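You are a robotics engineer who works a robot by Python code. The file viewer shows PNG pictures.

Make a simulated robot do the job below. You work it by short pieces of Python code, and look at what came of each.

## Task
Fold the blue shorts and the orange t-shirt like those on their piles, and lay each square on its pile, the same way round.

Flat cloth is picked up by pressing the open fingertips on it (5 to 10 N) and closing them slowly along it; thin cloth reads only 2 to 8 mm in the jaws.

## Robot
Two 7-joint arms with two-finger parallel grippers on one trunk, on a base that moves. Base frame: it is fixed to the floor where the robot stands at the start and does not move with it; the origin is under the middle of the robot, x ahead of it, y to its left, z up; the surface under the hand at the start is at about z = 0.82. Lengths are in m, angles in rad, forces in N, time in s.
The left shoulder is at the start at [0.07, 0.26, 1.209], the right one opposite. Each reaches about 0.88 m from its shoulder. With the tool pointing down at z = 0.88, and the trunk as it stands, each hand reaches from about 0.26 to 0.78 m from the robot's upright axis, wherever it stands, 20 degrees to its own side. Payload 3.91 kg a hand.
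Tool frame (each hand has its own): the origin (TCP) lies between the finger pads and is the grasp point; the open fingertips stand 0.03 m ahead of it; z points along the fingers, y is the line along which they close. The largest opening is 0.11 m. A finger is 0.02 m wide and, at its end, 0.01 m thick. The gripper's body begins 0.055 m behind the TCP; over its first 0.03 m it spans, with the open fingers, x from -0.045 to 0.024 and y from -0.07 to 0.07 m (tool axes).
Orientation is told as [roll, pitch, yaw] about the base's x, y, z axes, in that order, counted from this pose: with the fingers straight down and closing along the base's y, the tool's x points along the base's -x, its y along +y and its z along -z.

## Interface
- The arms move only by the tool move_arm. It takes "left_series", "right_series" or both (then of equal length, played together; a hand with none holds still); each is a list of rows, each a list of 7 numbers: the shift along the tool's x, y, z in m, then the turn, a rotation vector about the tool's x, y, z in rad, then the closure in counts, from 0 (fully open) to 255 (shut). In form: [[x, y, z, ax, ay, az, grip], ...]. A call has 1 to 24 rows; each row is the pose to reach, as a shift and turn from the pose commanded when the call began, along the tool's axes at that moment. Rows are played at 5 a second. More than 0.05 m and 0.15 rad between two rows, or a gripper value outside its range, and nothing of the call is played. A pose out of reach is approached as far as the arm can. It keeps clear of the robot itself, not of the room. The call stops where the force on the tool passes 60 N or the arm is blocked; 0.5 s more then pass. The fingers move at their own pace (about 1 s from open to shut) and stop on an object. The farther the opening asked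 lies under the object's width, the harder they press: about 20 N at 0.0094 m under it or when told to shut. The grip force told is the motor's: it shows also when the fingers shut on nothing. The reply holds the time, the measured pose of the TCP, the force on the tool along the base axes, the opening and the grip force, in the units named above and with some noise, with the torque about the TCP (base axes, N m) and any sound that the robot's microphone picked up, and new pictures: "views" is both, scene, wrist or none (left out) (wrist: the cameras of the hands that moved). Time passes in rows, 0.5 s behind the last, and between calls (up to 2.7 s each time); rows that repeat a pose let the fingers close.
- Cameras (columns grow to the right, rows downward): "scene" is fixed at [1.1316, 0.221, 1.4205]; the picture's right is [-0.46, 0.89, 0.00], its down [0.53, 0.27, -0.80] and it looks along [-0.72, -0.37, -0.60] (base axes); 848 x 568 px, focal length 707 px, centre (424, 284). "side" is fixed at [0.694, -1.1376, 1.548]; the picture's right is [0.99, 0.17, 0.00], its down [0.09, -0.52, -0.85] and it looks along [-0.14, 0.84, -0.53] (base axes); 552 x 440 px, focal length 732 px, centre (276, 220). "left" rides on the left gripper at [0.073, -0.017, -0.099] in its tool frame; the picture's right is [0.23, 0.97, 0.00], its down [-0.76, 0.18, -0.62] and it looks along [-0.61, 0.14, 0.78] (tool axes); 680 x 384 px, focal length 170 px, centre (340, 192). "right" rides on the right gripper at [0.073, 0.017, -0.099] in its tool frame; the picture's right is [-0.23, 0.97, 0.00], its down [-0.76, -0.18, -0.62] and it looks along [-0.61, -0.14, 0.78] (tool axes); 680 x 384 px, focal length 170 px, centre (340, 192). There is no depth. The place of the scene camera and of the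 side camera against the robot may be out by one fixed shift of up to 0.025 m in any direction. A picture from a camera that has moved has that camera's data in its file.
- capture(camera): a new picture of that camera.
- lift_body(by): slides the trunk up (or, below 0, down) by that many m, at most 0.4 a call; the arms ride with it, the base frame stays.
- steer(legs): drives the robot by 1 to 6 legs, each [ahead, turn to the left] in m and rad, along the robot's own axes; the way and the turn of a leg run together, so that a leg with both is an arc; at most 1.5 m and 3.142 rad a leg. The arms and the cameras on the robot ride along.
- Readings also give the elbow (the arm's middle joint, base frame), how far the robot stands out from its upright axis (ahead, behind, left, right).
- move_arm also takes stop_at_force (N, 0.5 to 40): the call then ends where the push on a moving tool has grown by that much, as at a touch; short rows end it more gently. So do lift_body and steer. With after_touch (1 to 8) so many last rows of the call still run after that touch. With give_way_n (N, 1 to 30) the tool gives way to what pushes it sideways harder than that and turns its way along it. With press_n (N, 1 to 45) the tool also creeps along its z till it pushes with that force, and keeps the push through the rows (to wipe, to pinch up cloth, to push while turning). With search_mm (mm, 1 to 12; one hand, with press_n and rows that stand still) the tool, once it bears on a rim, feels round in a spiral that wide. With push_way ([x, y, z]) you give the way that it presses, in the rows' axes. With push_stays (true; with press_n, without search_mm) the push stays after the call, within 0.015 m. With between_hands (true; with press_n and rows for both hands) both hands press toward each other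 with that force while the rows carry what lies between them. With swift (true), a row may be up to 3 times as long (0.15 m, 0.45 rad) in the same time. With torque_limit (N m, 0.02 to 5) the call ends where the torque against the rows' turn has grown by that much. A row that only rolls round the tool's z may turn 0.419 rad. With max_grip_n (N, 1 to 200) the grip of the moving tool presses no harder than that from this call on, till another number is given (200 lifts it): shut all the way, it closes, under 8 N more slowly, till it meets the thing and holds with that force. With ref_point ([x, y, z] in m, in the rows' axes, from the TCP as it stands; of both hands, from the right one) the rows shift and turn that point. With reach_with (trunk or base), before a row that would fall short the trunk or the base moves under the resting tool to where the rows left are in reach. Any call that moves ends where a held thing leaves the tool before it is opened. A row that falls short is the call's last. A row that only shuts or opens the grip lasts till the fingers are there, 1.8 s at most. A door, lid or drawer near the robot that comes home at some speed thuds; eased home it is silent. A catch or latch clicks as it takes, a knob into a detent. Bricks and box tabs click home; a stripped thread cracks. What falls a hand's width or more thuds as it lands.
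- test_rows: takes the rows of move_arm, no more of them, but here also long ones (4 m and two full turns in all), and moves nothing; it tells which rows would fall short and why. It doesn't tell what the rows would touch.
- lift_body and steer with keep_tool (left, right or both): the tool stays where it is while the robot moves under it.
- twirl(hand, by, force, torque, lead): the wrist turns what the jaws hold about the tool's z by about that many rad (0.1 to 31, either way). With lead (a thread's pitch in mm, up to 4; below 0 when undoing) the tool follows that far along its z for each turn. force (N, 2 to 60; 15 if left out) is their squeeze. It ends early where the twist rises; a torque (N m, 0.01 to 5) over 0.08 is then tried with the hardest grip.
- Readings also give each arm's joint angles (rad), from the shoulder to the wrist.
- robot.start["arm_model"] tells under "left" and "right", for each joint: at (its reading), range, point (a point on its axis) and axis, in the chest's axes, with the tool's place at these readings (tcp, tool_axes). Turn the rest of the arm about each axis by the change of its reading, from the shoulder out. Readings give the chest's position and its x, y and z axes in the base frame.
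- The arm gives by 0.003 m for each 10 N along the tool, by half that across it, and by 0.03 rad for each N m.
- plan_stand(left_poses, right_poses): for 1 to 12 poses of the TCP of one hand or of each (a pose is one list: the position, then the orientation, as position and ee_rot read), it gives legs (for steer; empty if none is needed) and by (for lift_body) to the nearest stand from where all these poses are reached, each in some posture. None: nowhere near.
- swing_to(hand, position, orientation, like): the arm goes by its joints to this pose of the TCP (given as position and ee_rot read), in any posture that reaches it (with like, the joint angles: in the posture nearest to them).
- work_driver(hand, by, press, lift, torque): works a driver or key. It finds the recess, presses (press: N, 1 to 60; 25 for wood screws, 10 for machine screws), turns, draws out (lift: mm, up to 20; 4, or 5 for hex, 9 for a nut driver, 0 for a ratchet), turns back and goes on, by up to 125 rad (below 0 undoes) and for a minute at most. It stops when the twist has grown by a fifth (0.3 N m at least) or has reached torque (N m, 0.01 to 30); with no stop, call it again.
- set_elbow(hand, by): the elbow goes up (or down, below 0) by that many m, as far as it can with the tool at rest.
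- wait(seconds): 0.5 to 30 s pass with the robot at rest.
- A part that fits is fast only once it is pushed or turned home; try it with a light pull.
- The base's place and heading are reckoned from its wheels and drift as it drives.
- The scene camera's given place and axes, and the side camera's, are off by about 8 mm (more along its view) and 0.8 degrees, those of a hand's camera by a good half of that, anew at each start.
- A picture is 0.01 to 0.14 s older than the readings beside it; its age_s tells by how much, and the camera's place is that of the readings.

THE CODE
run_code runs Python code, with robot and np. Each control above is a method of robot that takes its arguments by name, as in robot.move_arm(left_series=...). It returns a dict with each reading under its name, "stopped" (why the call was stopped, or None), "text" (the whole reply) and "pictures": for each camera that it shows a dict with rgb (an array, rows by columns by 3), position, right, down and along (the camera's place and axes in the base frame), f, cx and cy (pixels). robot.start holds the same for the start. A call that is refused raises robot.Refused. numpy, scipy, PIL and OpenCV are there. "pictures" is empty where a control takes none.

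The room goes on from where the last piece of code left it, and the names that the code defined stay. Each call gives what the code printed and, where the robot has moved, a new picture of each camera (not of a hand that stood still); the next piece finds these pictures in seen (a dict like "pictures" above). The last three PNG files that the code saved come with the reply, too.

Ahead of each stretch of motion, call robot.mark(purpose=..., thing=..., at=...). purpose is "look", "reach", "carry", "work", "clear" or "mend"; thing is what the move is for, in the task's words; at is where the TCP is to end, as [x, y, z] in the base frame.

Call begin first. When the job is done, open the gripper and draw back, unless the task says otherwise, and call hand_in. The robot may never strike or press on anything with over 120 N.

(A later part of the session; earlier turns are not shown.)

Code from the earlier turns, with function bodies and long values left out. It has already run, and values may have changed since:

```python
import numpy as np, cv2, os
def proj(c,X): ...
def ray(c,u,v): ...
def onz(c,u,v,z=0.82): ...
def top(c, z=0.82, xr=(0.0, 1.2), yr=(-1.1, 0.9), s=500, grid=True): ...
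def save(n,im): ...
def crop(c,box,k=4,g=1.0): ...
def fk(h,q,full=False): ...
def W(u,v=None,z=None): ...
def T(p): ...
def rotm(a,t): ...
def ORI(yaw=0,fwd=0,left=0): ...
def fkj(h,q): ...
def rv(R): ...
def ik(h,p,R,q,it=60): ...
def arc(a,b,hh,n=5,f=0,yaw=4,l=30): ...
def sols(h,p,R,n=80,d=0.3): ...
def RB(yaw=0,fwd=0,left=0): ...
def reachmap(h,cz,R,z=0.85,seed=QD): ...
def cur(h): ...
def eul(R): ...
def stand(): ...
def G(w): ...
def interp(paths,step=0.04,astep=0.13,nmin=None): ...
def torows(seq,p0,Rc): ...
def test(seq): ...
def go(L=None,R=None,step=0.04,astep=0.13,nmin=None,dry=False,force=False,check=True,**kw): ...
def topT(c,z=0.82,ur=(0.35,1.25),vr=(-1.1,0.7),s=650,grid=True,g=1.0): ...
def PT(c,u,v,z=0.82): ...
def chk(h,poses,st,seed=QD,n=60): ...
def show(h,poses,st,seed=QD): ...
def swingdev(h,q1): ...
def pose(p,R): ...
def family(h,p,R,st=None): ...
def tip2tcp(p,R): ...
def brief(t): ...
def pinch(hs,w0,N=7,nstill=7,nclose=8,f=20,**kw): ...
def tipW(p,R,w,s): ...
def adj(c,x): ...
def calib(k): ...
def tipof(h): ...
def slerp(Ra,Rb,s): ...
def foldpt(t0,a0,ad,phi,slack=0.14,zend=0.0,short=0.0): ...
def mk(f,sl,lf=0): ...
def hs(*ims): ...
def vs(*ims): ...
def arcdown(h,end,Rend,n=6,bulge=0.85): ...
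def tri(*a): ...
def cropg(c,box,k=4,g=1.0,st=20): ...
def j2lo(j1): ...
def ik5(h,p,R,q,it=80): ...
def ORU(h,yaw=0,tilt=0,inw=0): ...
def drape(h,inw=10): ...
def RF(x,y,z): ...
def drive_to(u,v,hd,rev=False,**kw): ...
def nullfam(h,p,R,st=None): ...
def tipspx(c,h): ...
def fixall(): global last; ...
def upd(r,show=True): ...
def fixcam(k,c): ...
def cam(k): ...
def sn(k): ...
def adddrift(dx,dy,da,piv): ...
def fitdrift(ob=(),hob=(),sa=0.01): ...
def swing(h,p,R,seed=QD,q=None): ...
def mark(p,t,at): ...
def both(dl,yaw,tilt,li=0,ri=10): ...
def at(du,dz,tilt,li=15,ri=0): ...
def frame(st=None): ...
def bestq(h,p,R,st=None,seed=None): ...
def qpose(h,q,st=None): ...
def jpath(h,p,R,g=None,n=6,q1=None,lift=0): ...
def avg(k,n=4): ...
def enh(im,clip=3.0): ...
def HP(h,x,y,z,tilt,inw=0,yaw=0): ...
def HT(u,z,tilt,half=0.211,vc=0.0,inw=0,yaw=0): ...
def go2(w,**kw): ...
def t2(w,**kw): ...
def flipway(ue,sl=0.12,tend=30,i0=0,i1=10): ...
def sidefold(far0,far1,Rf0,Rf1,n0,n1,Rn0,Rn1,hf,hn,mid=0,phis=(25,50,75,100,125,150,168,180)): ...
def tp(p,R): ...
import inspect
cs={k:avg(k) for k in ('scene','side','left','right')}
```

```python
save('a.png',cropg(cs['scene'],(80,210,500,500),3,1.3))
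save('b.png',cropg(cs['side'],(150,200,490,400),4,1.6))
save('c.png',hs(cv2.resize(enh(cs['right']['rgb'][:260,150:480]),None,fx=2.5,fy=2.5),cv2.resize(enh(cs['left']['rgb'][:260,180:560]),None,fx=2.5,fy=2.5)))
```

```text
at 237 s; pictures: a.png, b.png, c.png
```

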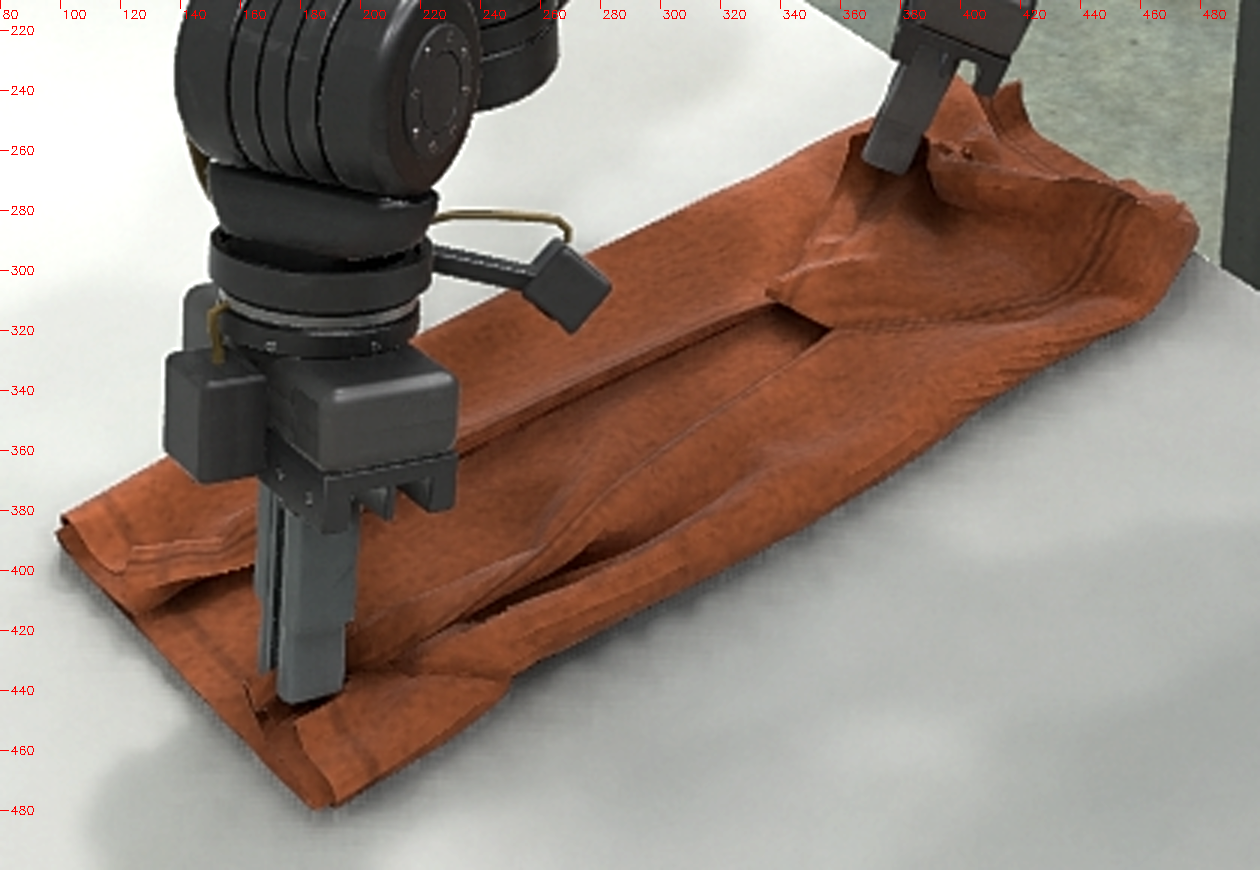

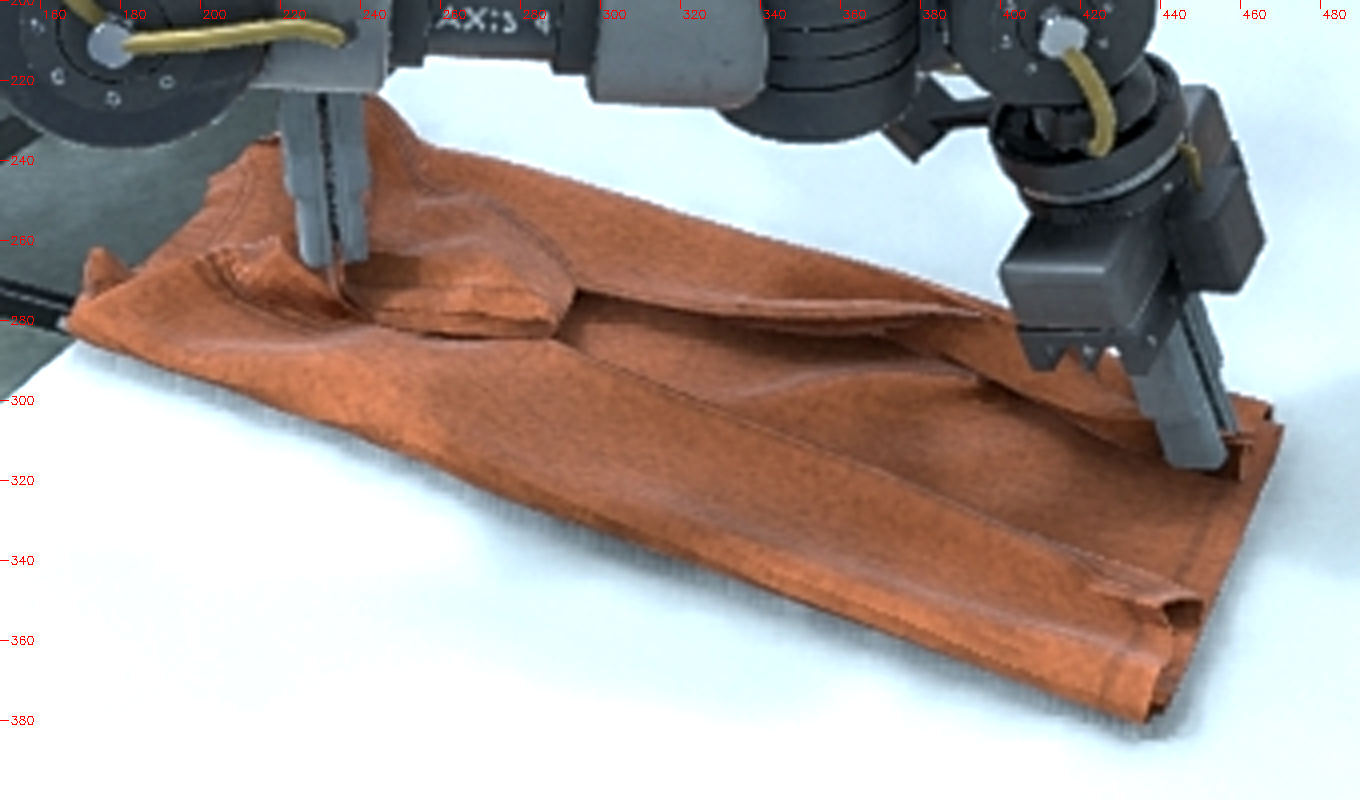

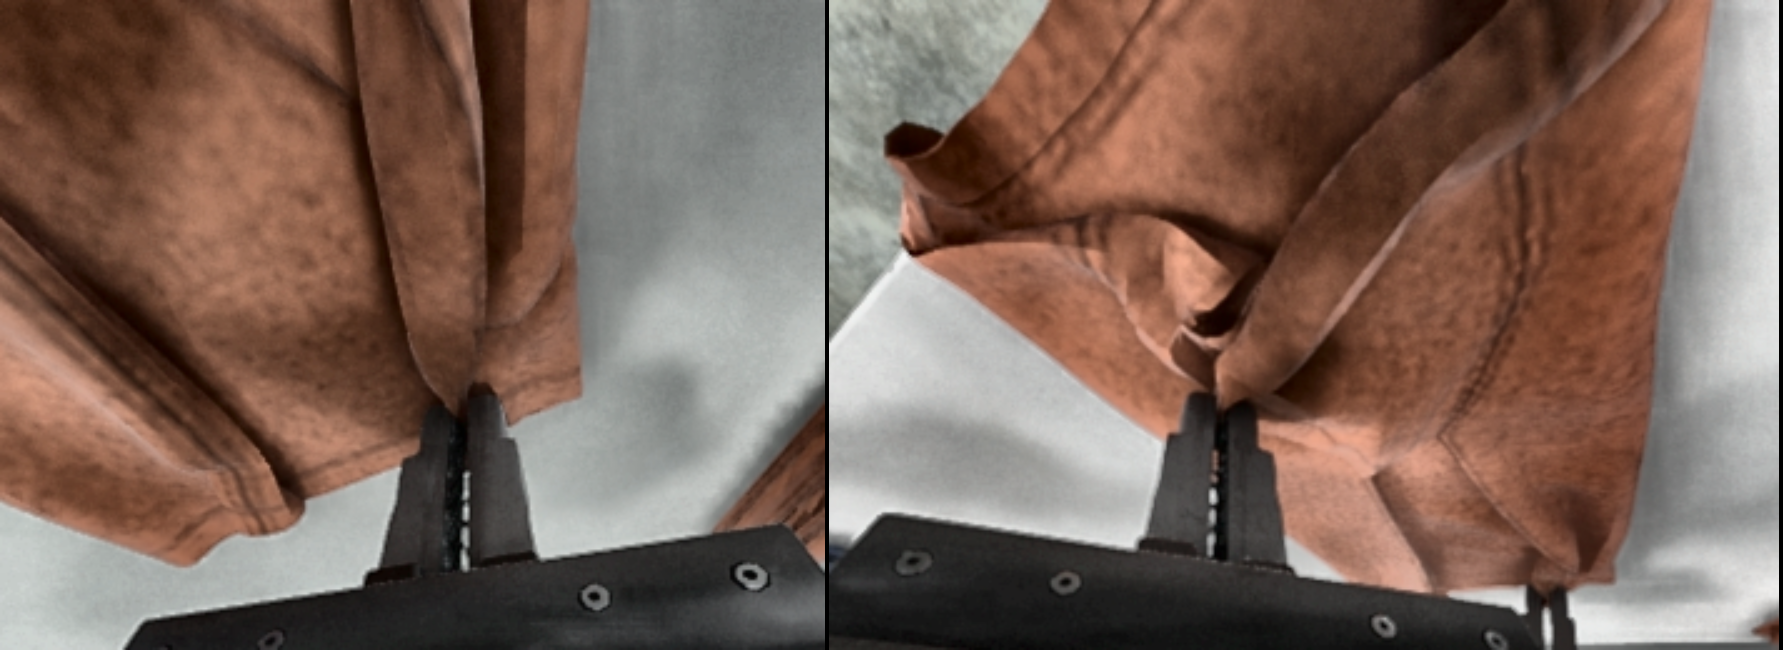

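```python
Lw=[(*tp([0.503,-0.024,0.849],ORI(-48,22)),255),(*tp([0.500,-0.036,0.847],ORI(-48,22)),G(0.028)),(*tp([0.500,-0.055,0.849],ORI(-48,22)),G(0.03)),(*tp([0.505,-0.05,0.90],ORI(-48,25)),G(0.03))]
Rw=[(*tp([0.840,0.061,0.836],ORI(0,20,5)),255),(*tp([0.840,0.047,0.836],ORI(0,20,-4)),G(0.028)),(*tp([0.838,0.018,0.837],ORI(0,20,-8)),G(0.03)),(*tp([0.82,0.0,0.89],ORI(0,22,-4)),G(0.03))]
go(L=Lw,R=Rw,step=0.012,dry=True)
```

```text
12 rows; every row is in reach
at 237 s; pictures: scene, side
```

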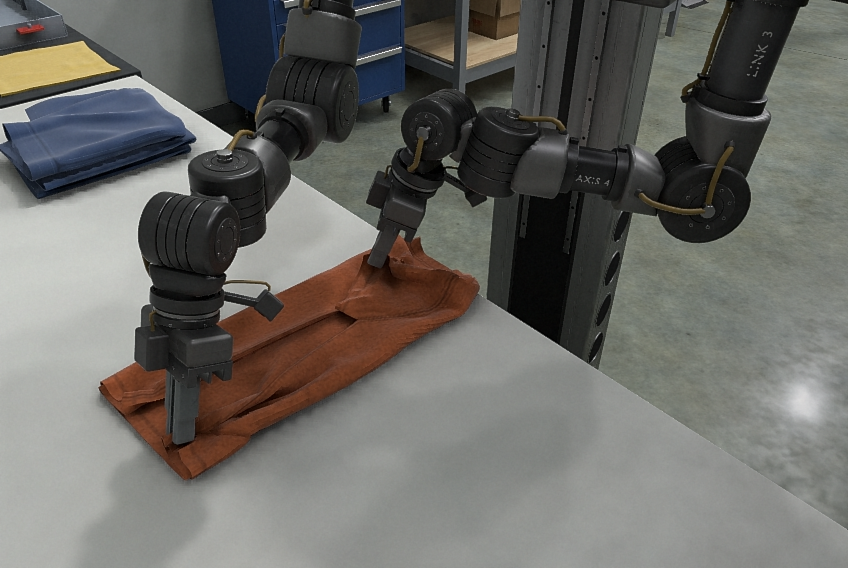

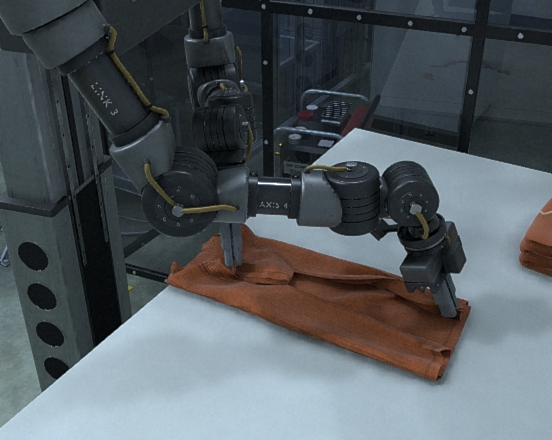

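```python
mark('clear','orange t-shirt',[0.82,0.0,0.89])
Lw=[(*tp([0.503,-0.024,0.850],ORI(-48,22)),255),(*tp([0.501,-0.032,0.849],ORI(-48,22)),G(0.028)),(*tp([0.500,-0.052,0.852],ORI(-48,22)),G(0.03)),(*tp([0.505,-0.04,0.91],ORI(-48,25)),G(0.03))]
Rw=[(*tp([0.840,0.061,0.836],ORI(0,20,5)),255),(*tp([0.840,0.050,0.836],ORI(0,20,-4)),G(0.028)),(*tp([0.838,0.020,0.837],ORI(0,20,-8)),G(0.03)),(*tp([0.82,0.0,0.90],ORI(0,22,-4)),G(0.03))]
r=go(L=Lw,R=Rw,step=[0.012,0.012,0.012,0.03],nmin=[1,4,3,2])
c1=avg('scene');c2=avg('side')
save('a.png',cropg(c1,(80,210,500,500),3,1.3))
save('b.png',cropg(c2,(150,200,490,400),4,1.6))
```

```text
t=239.8 stop=None
 left uvz=[ 0.496 -0.032  0.937] w=0.0282 gf=0.1 F=[-0.1 -0.1 -0.2] q=[ 0.03 -0.04 -1.05  1.94 -0.37 -1.57  0.38] el=[0.27 0.26 1.01]
 right uvz=[0.808 0.001 0.928] w=0.0285 gf=0.1 F=[ 0.1 -0.3 -0.4] q=[ 0.41  0.12 -0.63  1.56  0.16 -1.6   0.63] el=[ 0.52 -0.2   1.05]
at 240 s; pictures: scene, right, left, side, a.png, b.png
```

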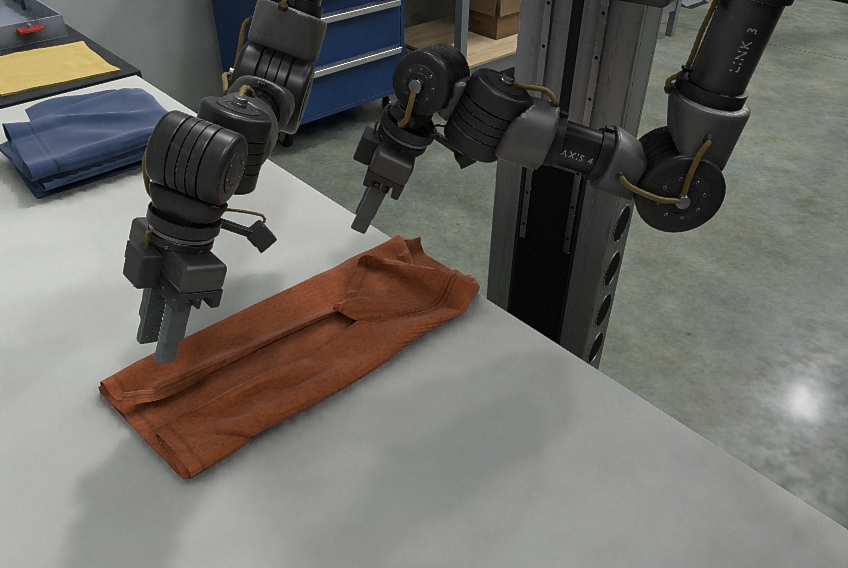

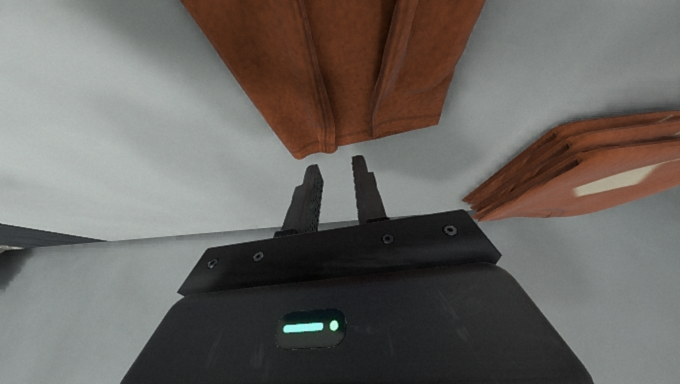

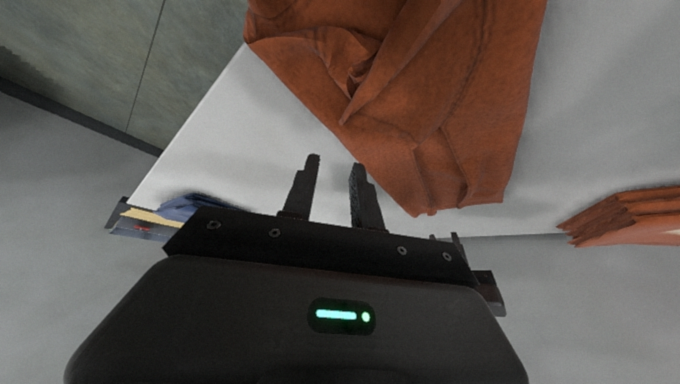

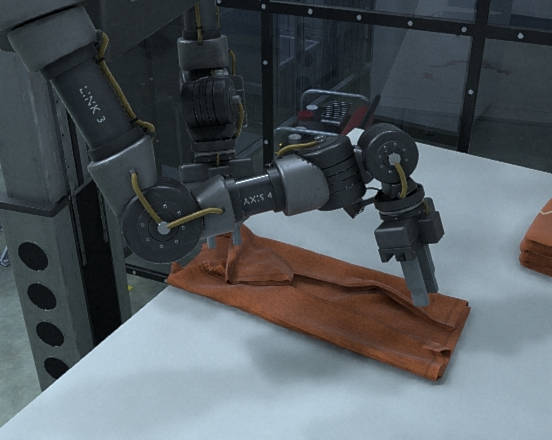

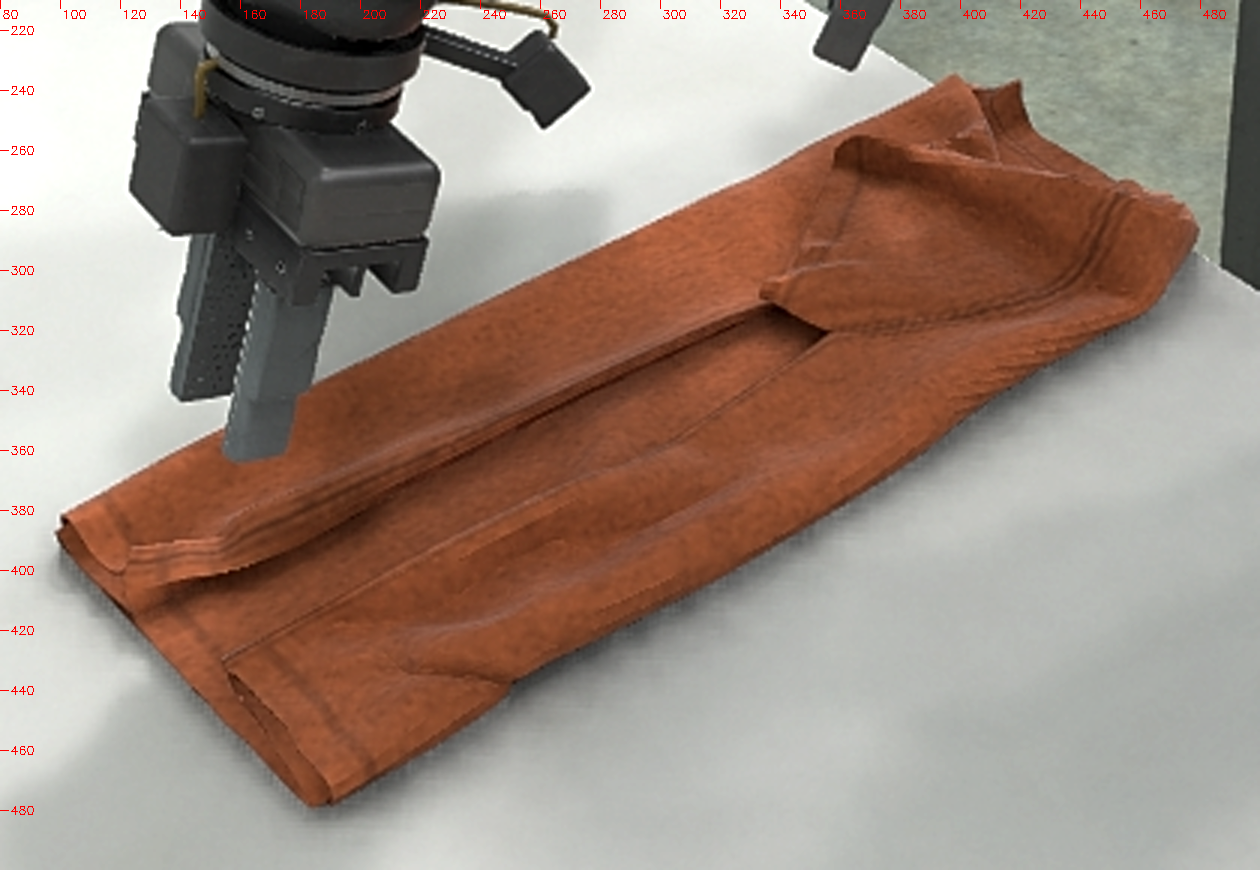

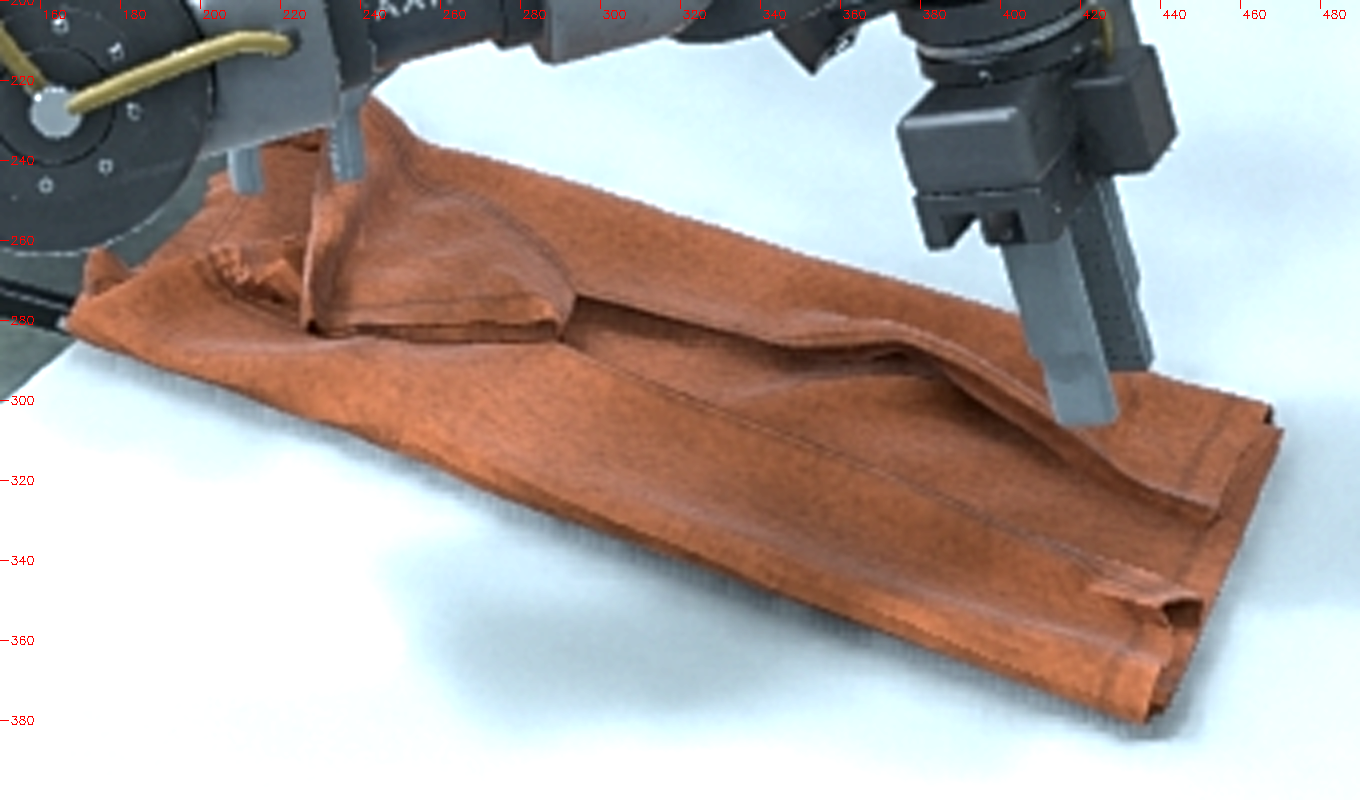

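```python
hd=stand()[2]
def HR(x,z,tilt,half=0.08,inw=0,y=0):
    p=RF(x,y,z); return HT(p[0],z,tilt,half,p[1],inw,stand()[2])
for x in (0.30,0.35,0.40,0.45):
  for tilt in (25,35,45):
    for inw in (0,15):
        w=HR(x,0.826,tilt,0.08,inw)
        o=chk('left',[w[0]],stand(),n=150)[0]
        print(x,tilt,inw,'err %.3f'%o[0],np.round(o[1],2),np.round(o[2],2))
c=sn('left');save('a.png',hs(topT(c1,0.83,(0.33,0.62),(-0.13,0.17),2400,g=1.3),topT(c2,0.83,(0.33,0.62),(-0.13,0.17),2400,g=1.5)))
```

```text
0.3 25 0 err 0.000 [ 0.42  0.41 -1.54  1.99 -0.42 -1.58  0.4 ] [0.35 0.45 1.06]
0.3 25 15 err 0.000 [-0.51 -0.1  -0.36  2.05  0.19 -1.1  -1.61] [0.09 0.22 1.05]
0.3 35 0 err 0.000 [-0.32  0.05 -0.99  1.92  1.22 -0.81 -1.91] [0.13 0.27 1.02]
0.3 35 15 err 0.000 [-0.6  -0.1  -0.34  2.02  0.13 -0.83 -1.64] [0.06 0.22 1.06]
0.3 45 0 err 0.000 [-0.55 -0.08 -0.69  1.88  0.78 -0.46 -1.88] [0.07 0.22 1.06]
0.3 45 15 err 0.000 [-0.66 -0.1  -0.31  1.96  0.07 -0.54 -1.66] [0.04 0.21 1.07]
0.35 25 0 err 0.000 [ 0.38  0.41 -1.4   1.93 -0.22 -1.51  0.06] [0.34 0.45 1.06]
0.35 25 15 err 0.000 [-0.37 -0.08 -0.34  1.98  0.09 -1.16 -1.47] [0.13 0.24 1.03]
0.35 35 0 err 0.000 [-0.08  0.13 -1.15  1.84  1.33 -0.98 -1.78] [0.21 0.32 1.01]
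0.35 35 15 err 0.000 [-0.46 -0.1  -0.32  1.97  0.1  -0.9  -1.59] [0.1  0.23 1.04]
0.35 45 0 err 0.000 [-0.4  -0.05 -0.72  1.83  0.84 -0.57 -1.84] [0.12 0.24 1.03]
0.35 45 15 err 0.000 [-0.53 -0.1  -0.3   1.92  0.07 -0.62 -1.63] [0.08 0.22 1.05]
0.4 25 0 err 0.000 [ 0.31  0.36 -1.21  1.84 -0.07 -1.46 -0.27] [0.33 0.43 1.04]
0.4 25 15 err 0.000 [-0.24 -0.09 -0.28  1.89 -0.05 -1.2  -1.37] [0.18 0.25 1.02]
0.4 35 0 err 0.000 [ 0.11  0.19 -1.25  1.76  1.23 -1.13 -1.55] [0.27 0.35 1.01]
0.4 35 15 err 0.000 [-0.33 -0.1  -0.29  1.89  0.06 -0.95 -1.52] [0.15 0.24 1.02]
0.4 45 0 err 0.000 [-0.25 -0.03 -0.74  1.76  0.86 -0.66 -1.77] [0.17 0.25 1.02]
0.4 45 15 err 0.000 [-0.39 -0.1  -0.29  1.85  0.05 -0.69 -1.59] [0.13 0.23 1.03]
0.45 25 0 err 0.000 [ 0.27  0.28 -1.01  1.73 -0.01 -1.41 -0.53] [0.33 0.4  1.03]
0.45 25 15 err 0.000 [-0.11 -0.1  -0.23  1.77 -0.17 -1.21 -1.27] [0.23 0.25 1.01]
0.45 35 0 err 0.000 [ 0.27  0.26 -1.3   1.69  0.88 -1.23 -1.13] [0.32 0.39 1.03]
0.45 35 15 err 0.000 [-0.19 -0.1  -0.27  1.79 -0.   -0.98 -1.46] [0.2  0.25 1.01]
0.45 45 0 err 0.000 [-0.11 -0.   -0.77  1.67  0.84 -0.75 -1.67] [0.22 0.27 1.01]
0.45 45 15 err 0.000 [-0.26 -0.1  -0.27  1.77  0.03 -0.73 -1.54] [0.18 0.24 1.02]
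at 240 s; pictures: a.png
```

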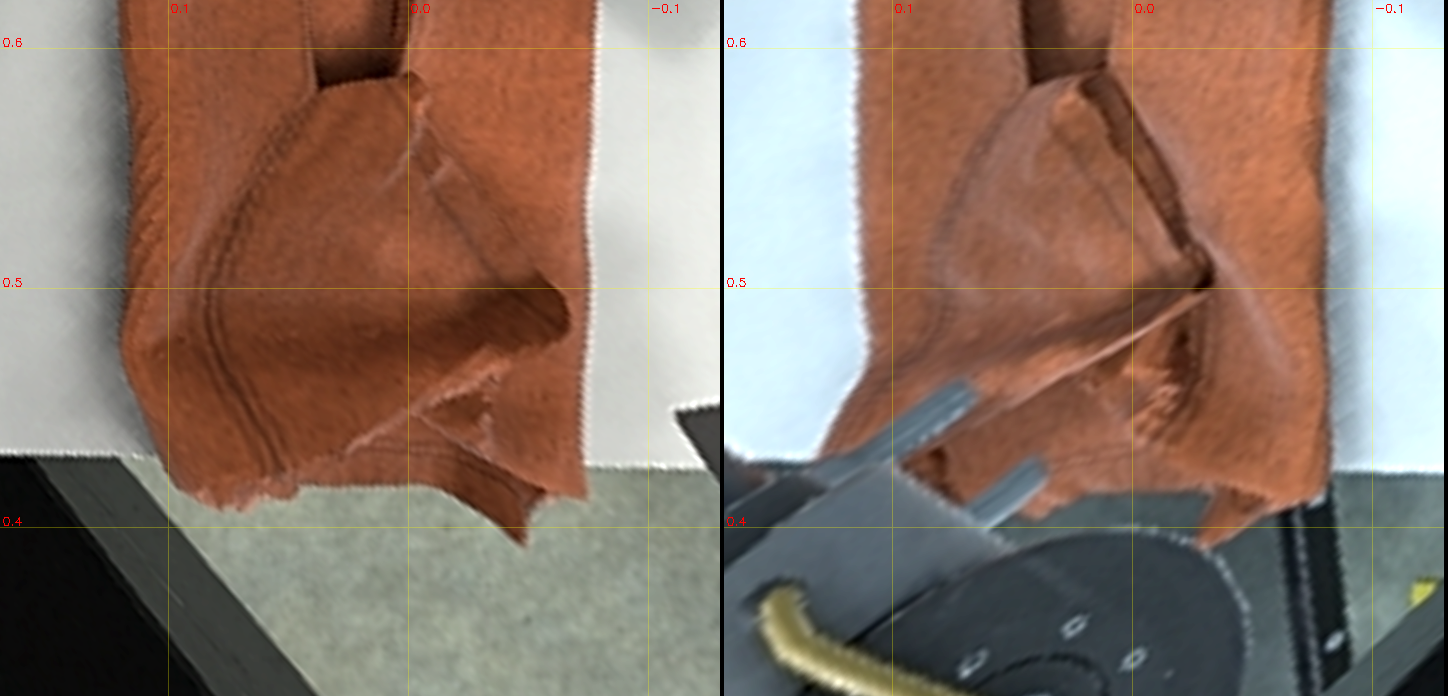

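```python
mark('reach','orange t-shirt',[0.41,0.10,0.89])
r=upd(robot.steer(legs=[[-0.19,float(np.radians(-11.75))]]));print(np.round(stand(),3))
def W2(u,z,tilt,vl,vr,inw=8,g=None,ur=None,zr=None):
    RL=ORU('left',0,tilt,inw);RR=ORU('right',0,tilt,inw)
    return [(*tp([u,vl,z],RL),g),(*tp([u if ur is None else ur,vr,z if zr is None else zr],RR),g)]
w=W2(0.40,0.875,38,0.095,-0.062,8,G(0.06))
Lw=jpath('left',*w[0],n=6,lift=0.01);Rw=jpath('right',*w[1],n=6,lift=0.01)
for a,b in zip(Lw,Rw): print(np.round(a[0],3),np.round(b[0],3))
go(L=Lw,R=Rw,step=0.048,astep=0.145,dry=True)
```

```text
t=242.0 stop=None
 left uvz=[ 0.288 -0.106  0.937] w=0.0282 gf=0.2 F=[-0.2 -0.1 -0.1] q=[ 0.03 -0.04 -1.05  1.95 -0.37 -1.56  0.37] el=[0.13 0.23 1.01]
 right uvz=[ 0.6   -0.137  0.927] w=0.0285 gf=0.0 F=[-0.4 -0.1 -0.6] q=[ 0.41  0.12 -0.63  1.56  0.16 -1.6   0.63] el=[ 0.27 -0.28  1.05]
[0.027 0.01  0.061 1.388]
left q [-0.28  0.04 -0.75  2.05  0.88 -0.99 -1.87] err 0.000
right q [-0.25  0.04 -0.81  2.03  0.96 -0.98 -1.88] err 0.000
[ 0.301 -0.101  0.943] [ 0.563 -0.11   0.915]
[ 0.324 -0.086  0.945] [ 0.529 -0.088  0.907]
[ 0.347 -0.058  0.941] [ 0.493 -0.071  0.902]
[ 0.368 -0.017  0.931] [ 0.457 -0.062  0.9  ]
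[0.381 0.036 0.916] [ 0.42  -0.061  0.899]
[0.382 0.099 0.898] [ 0.382 -0.066  0.898]
16 rows; every row is in reach
at 242 s; pictures: scene, right, left, side
```

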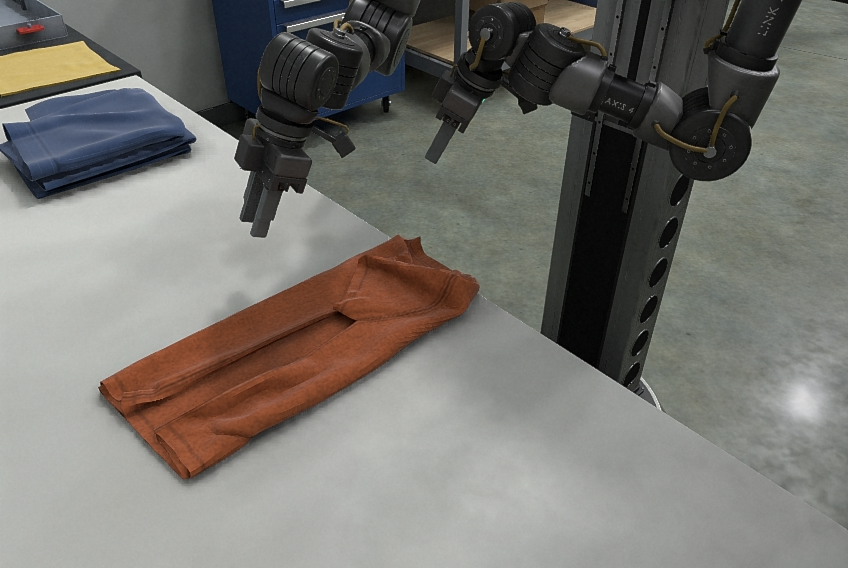

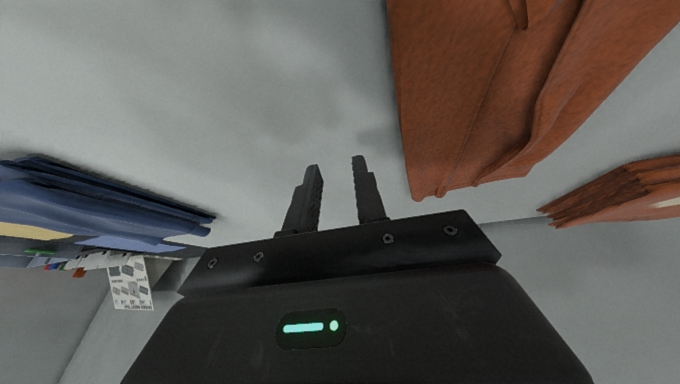

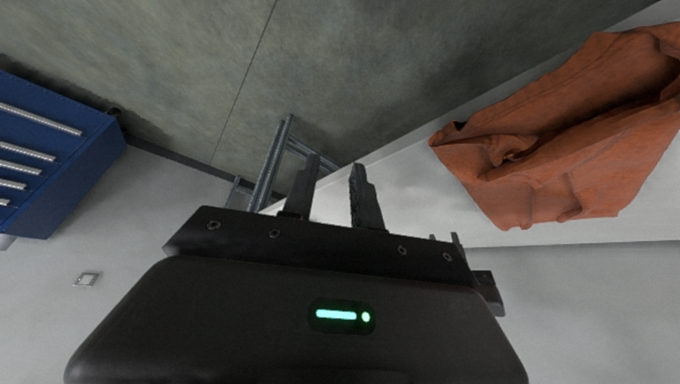

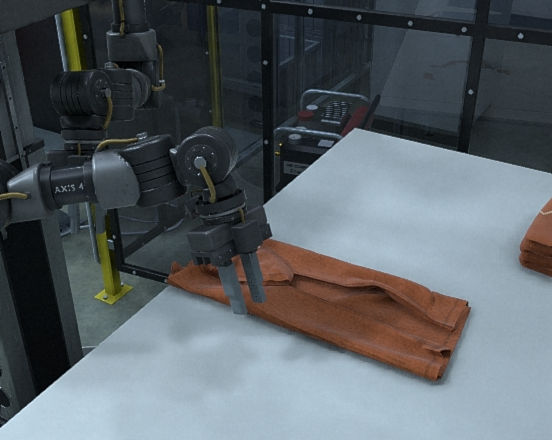

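```python
c1=avg('scene');c2=avg('side')
for c in (c1,c2):
    for h in ('left','right'): print(h,tipspx(c,h))
save('a.png',hs(cropg(c1,(225,190,295,250),8,1.5,10),cropg(c1,(410,120,470,180),8,1.5,10)))
save('b.png',cropg(c2,(210,270,290,330),8,1.5,10))
```

```text
left [[431.9, 157.5], [438.6, 146.6]]
right [[258.3, 235.2], [247.7, 220.2]]
left [[99.2, 231.7], [75.2, 231.8]]
right [[258.2, 301.6], [239.2, 313.3]]
at 242 s; pictures: a.png, b.png
```

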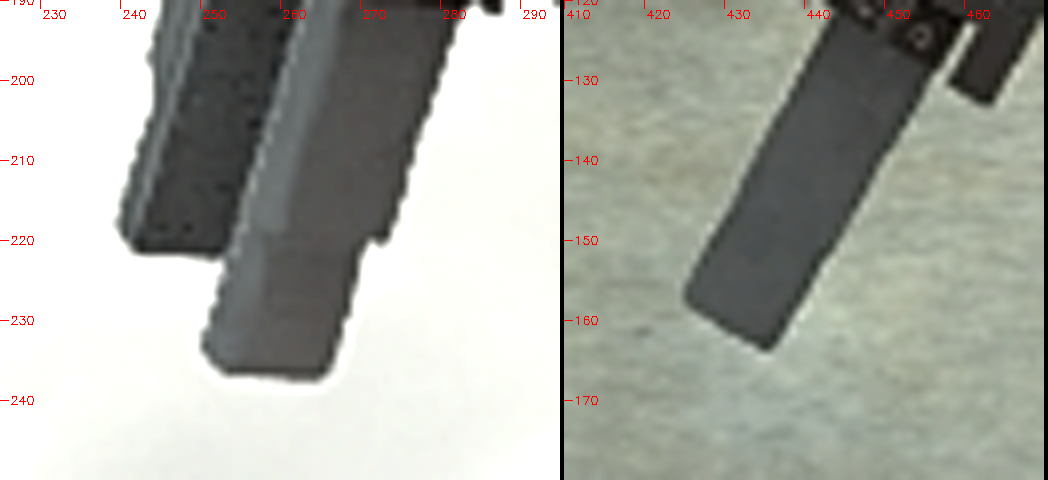

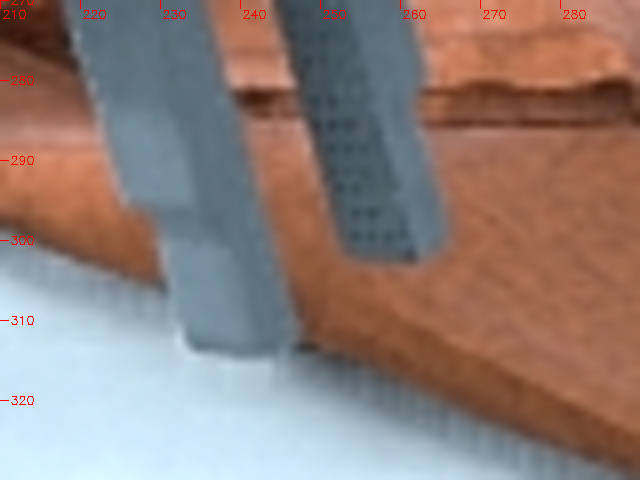

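```python
fitdrift([('scene','right',1,(258.3,235.3)),('scene','right',-1,(247.5,219.8)),('scene','left',1,(431,159.5)),('side','right',1,(258.7,301.6)),('side','right',-1,(240,313))],sa=0.02)
w=W2(0.395,0.872,38,0.095,-0.062,8,G(0.06))
Lw=jpath('left',*w[0],n=5,lift=0.0);Rw=jpath('right',*w[1],n=7,lift=0.012)
# left keeps a little farther back while the right is still coming; it finishes its approach last
Lw=[(p+np.array([-0.03*min(1,(i+1)/3),0,0.005]),R,g) for i,(p,R,g) in enumerate(Lw)]
Lw+= [(w[0][0]+np.array([-0.015,0,0.002]),w[0][1],w[0][2]),w[0]]
for a,b in zip(Lw,Rw): print(np.round(a[0],3),np.round(b[0],3),np.linalg.norm(a[0]-b[0]).round(3))
mark('reach','orange t-shirt',w[0][0])
r=go(L=Lw,R=Rw,step=0.048,astep=0.145)
cl=avg('left');cr=avg('right')
save('a.png',vs(cv2.resize(enh(cl['rgb'][:260]),None,fx=2,fy=2),cv2.resize(enh(cr['rgb'][:260]),None,fx=2,fy=2)))
```

```text
drift [0.001  0.0012] -0.07 [-0.3  0.2 -0.1  0.5  0.6 -1.1  0.1  0.  -0.1  0.2  0.   0.  -0.1]
left q [-0.3   0.04 -0.75  2.05  0.87 -0.97 -1.87] err 0.000
right q [-0.27  0.04 -0.8   2.03  0.93 -0.96 -1.87] err 0.000
[ 0.295 -0.099  0.942] [ 0.568 -0.113  0.916] 0.274
[ 0.311 -0.077  0.939] [ 0.538 -0.093  0.908] 0.229
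[ 0.328 -0.035  0.93 ] [ 0.507 -0.077  0.903] 0.186
[0.345 0.024 0.916] [ 0.475 -0.066  0.9  ] 0.159
[0.347 0.099 0.9  ] [ 0.443 -0.061  0.898] 0.186
[0.362 0.099 0.897] [ 0.41  -0.061  0.896] 0.167
[0.377 0.099 0.895] [ 0.377 -0.066  0.895] 0.165
t=245.7 stop=None
 left uvz=[0.376 0.099 0.896] w=0.0600 gf=0.0 F=[-0.4 -0.1 -0.4] q=[ 1.06  0.28 -2.35  2.08  0.01 -1.51  0.74] el=[0.41 0.35 1.19]
 right uvz=[ 0.376 -0.067  0.896] w=0.0603 gf=0.0 F=[-0.4  0.2 -0.2] q=[ 1.07  0.23 -2.47  2.07  0.44 -1.51  0.44] el=[ 0.42 -0.31  1.19]
at 246 s; pictures: scene, right, left, side, a.png
```

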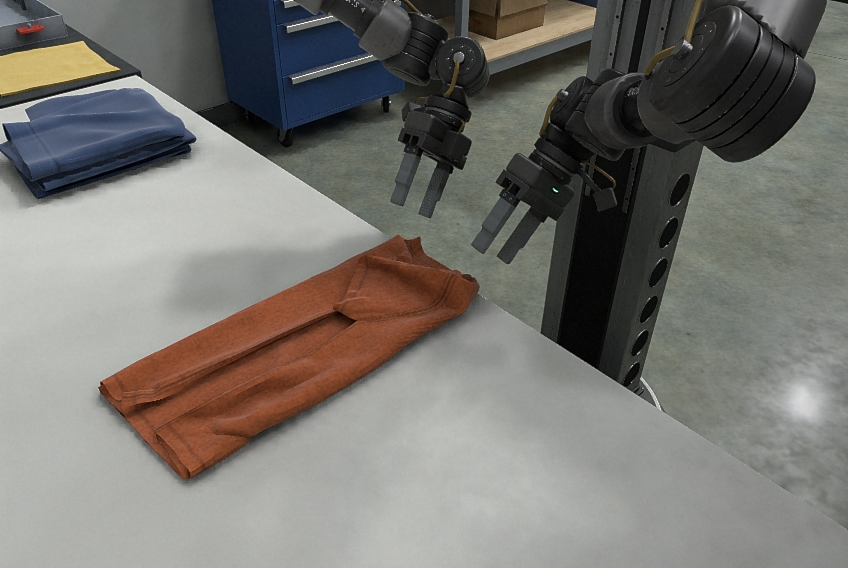

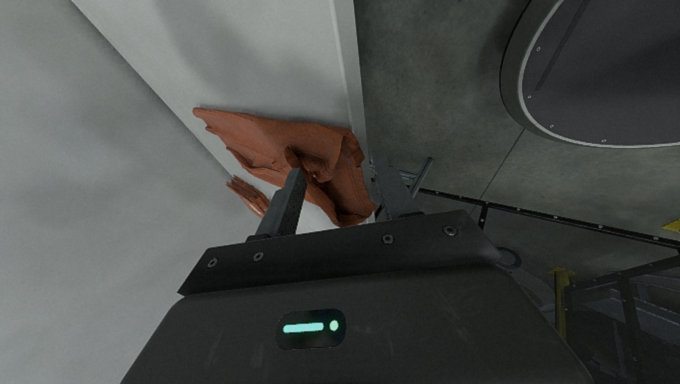

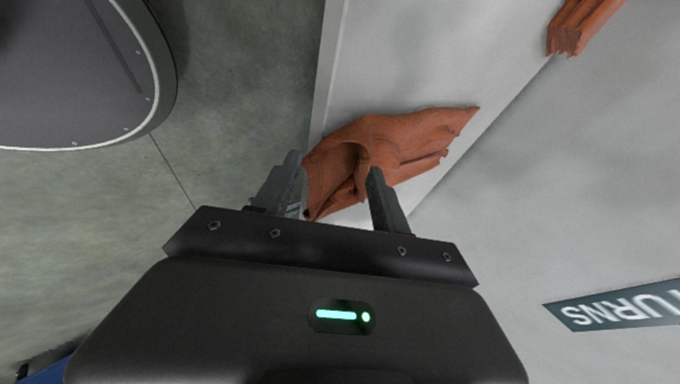

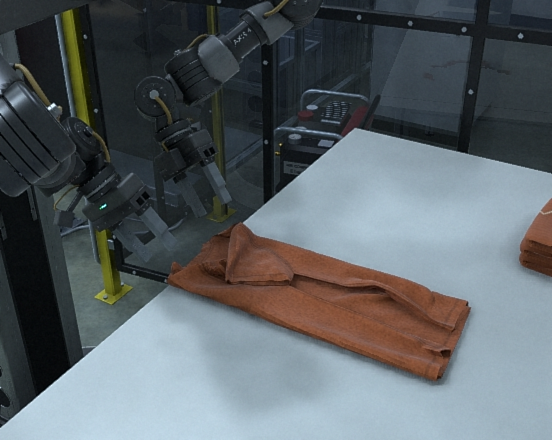

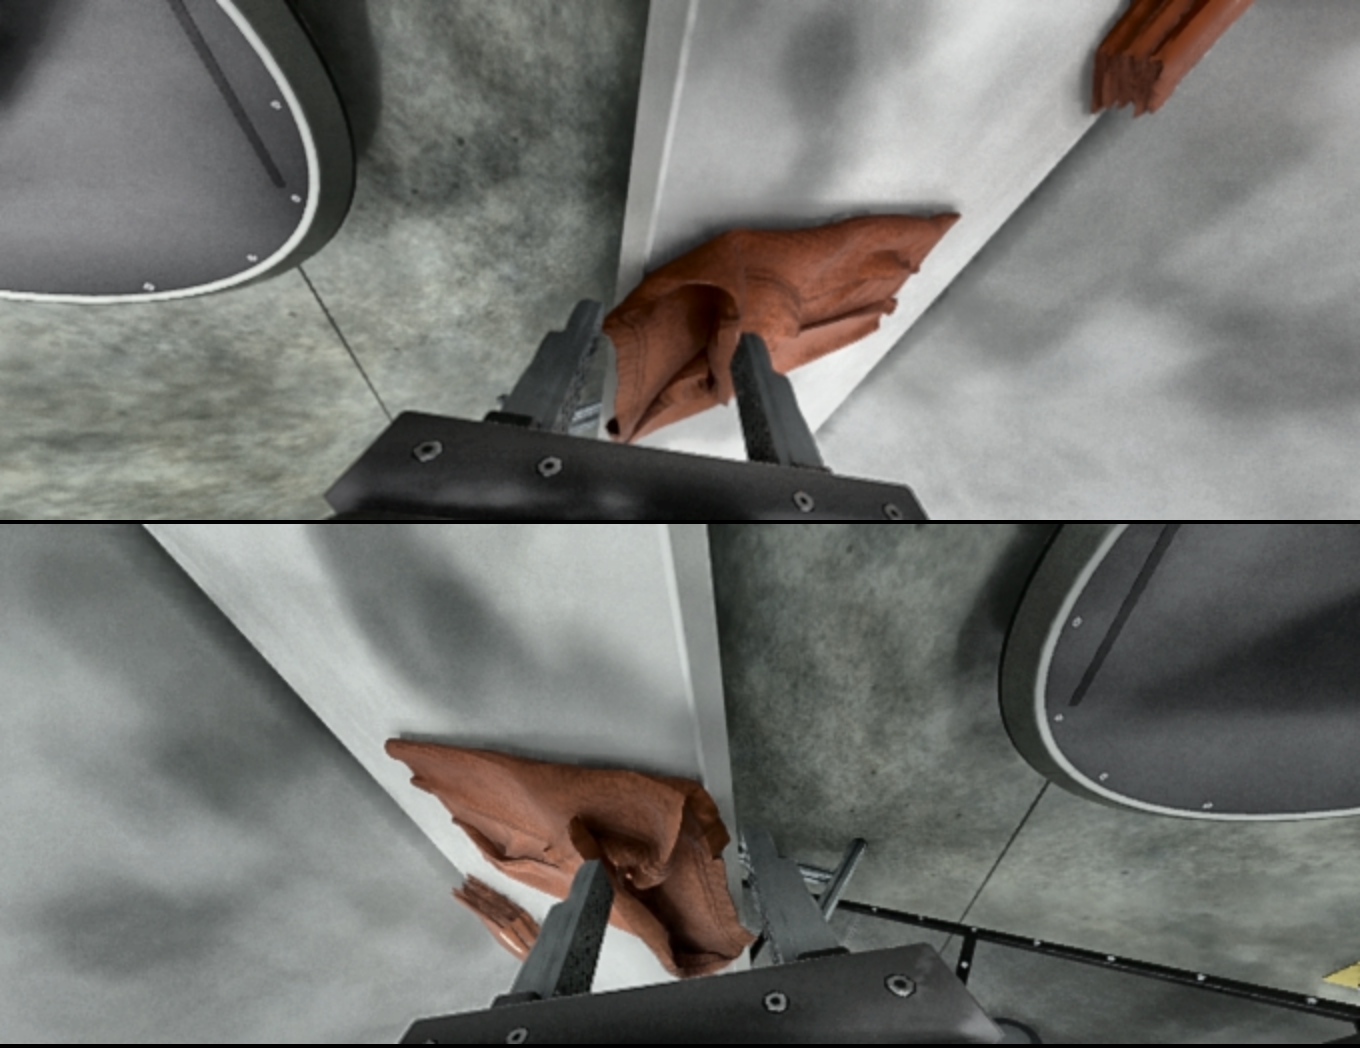

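```python
c1=avg('scene');c2=avg('side')
save('a.png',hs(cropg(cl,(280,100,400,230),7,1.6,10),cropg(cr,(270,110,390,240),7,1.6,10)))
save('b.png',hs(cropg(c1,(380,220,490,330),7,1.4,10),cropg(c2,(155,210,265,310),7,1.7,10)))
print(T(cl['position']),T(cr['position']))
print(PT(cl,345,10,0.82),PT(cl,325,120,0.82),PT(cr,335,10,0.82),PT(cr,347,120,0.82))
```

```text
[0.3089568 0.185506  0.9536   ] [ 0.3093643  -0.15367657  0.9548    ]
[0.411 0.187 0.82 ] [0.41  0.111 0.82 ] [ 0.411 -0.155  0.82 ] [ 0.42  -0.077  0.82 ]
at 246 s; pictures: a.png, b.png
```

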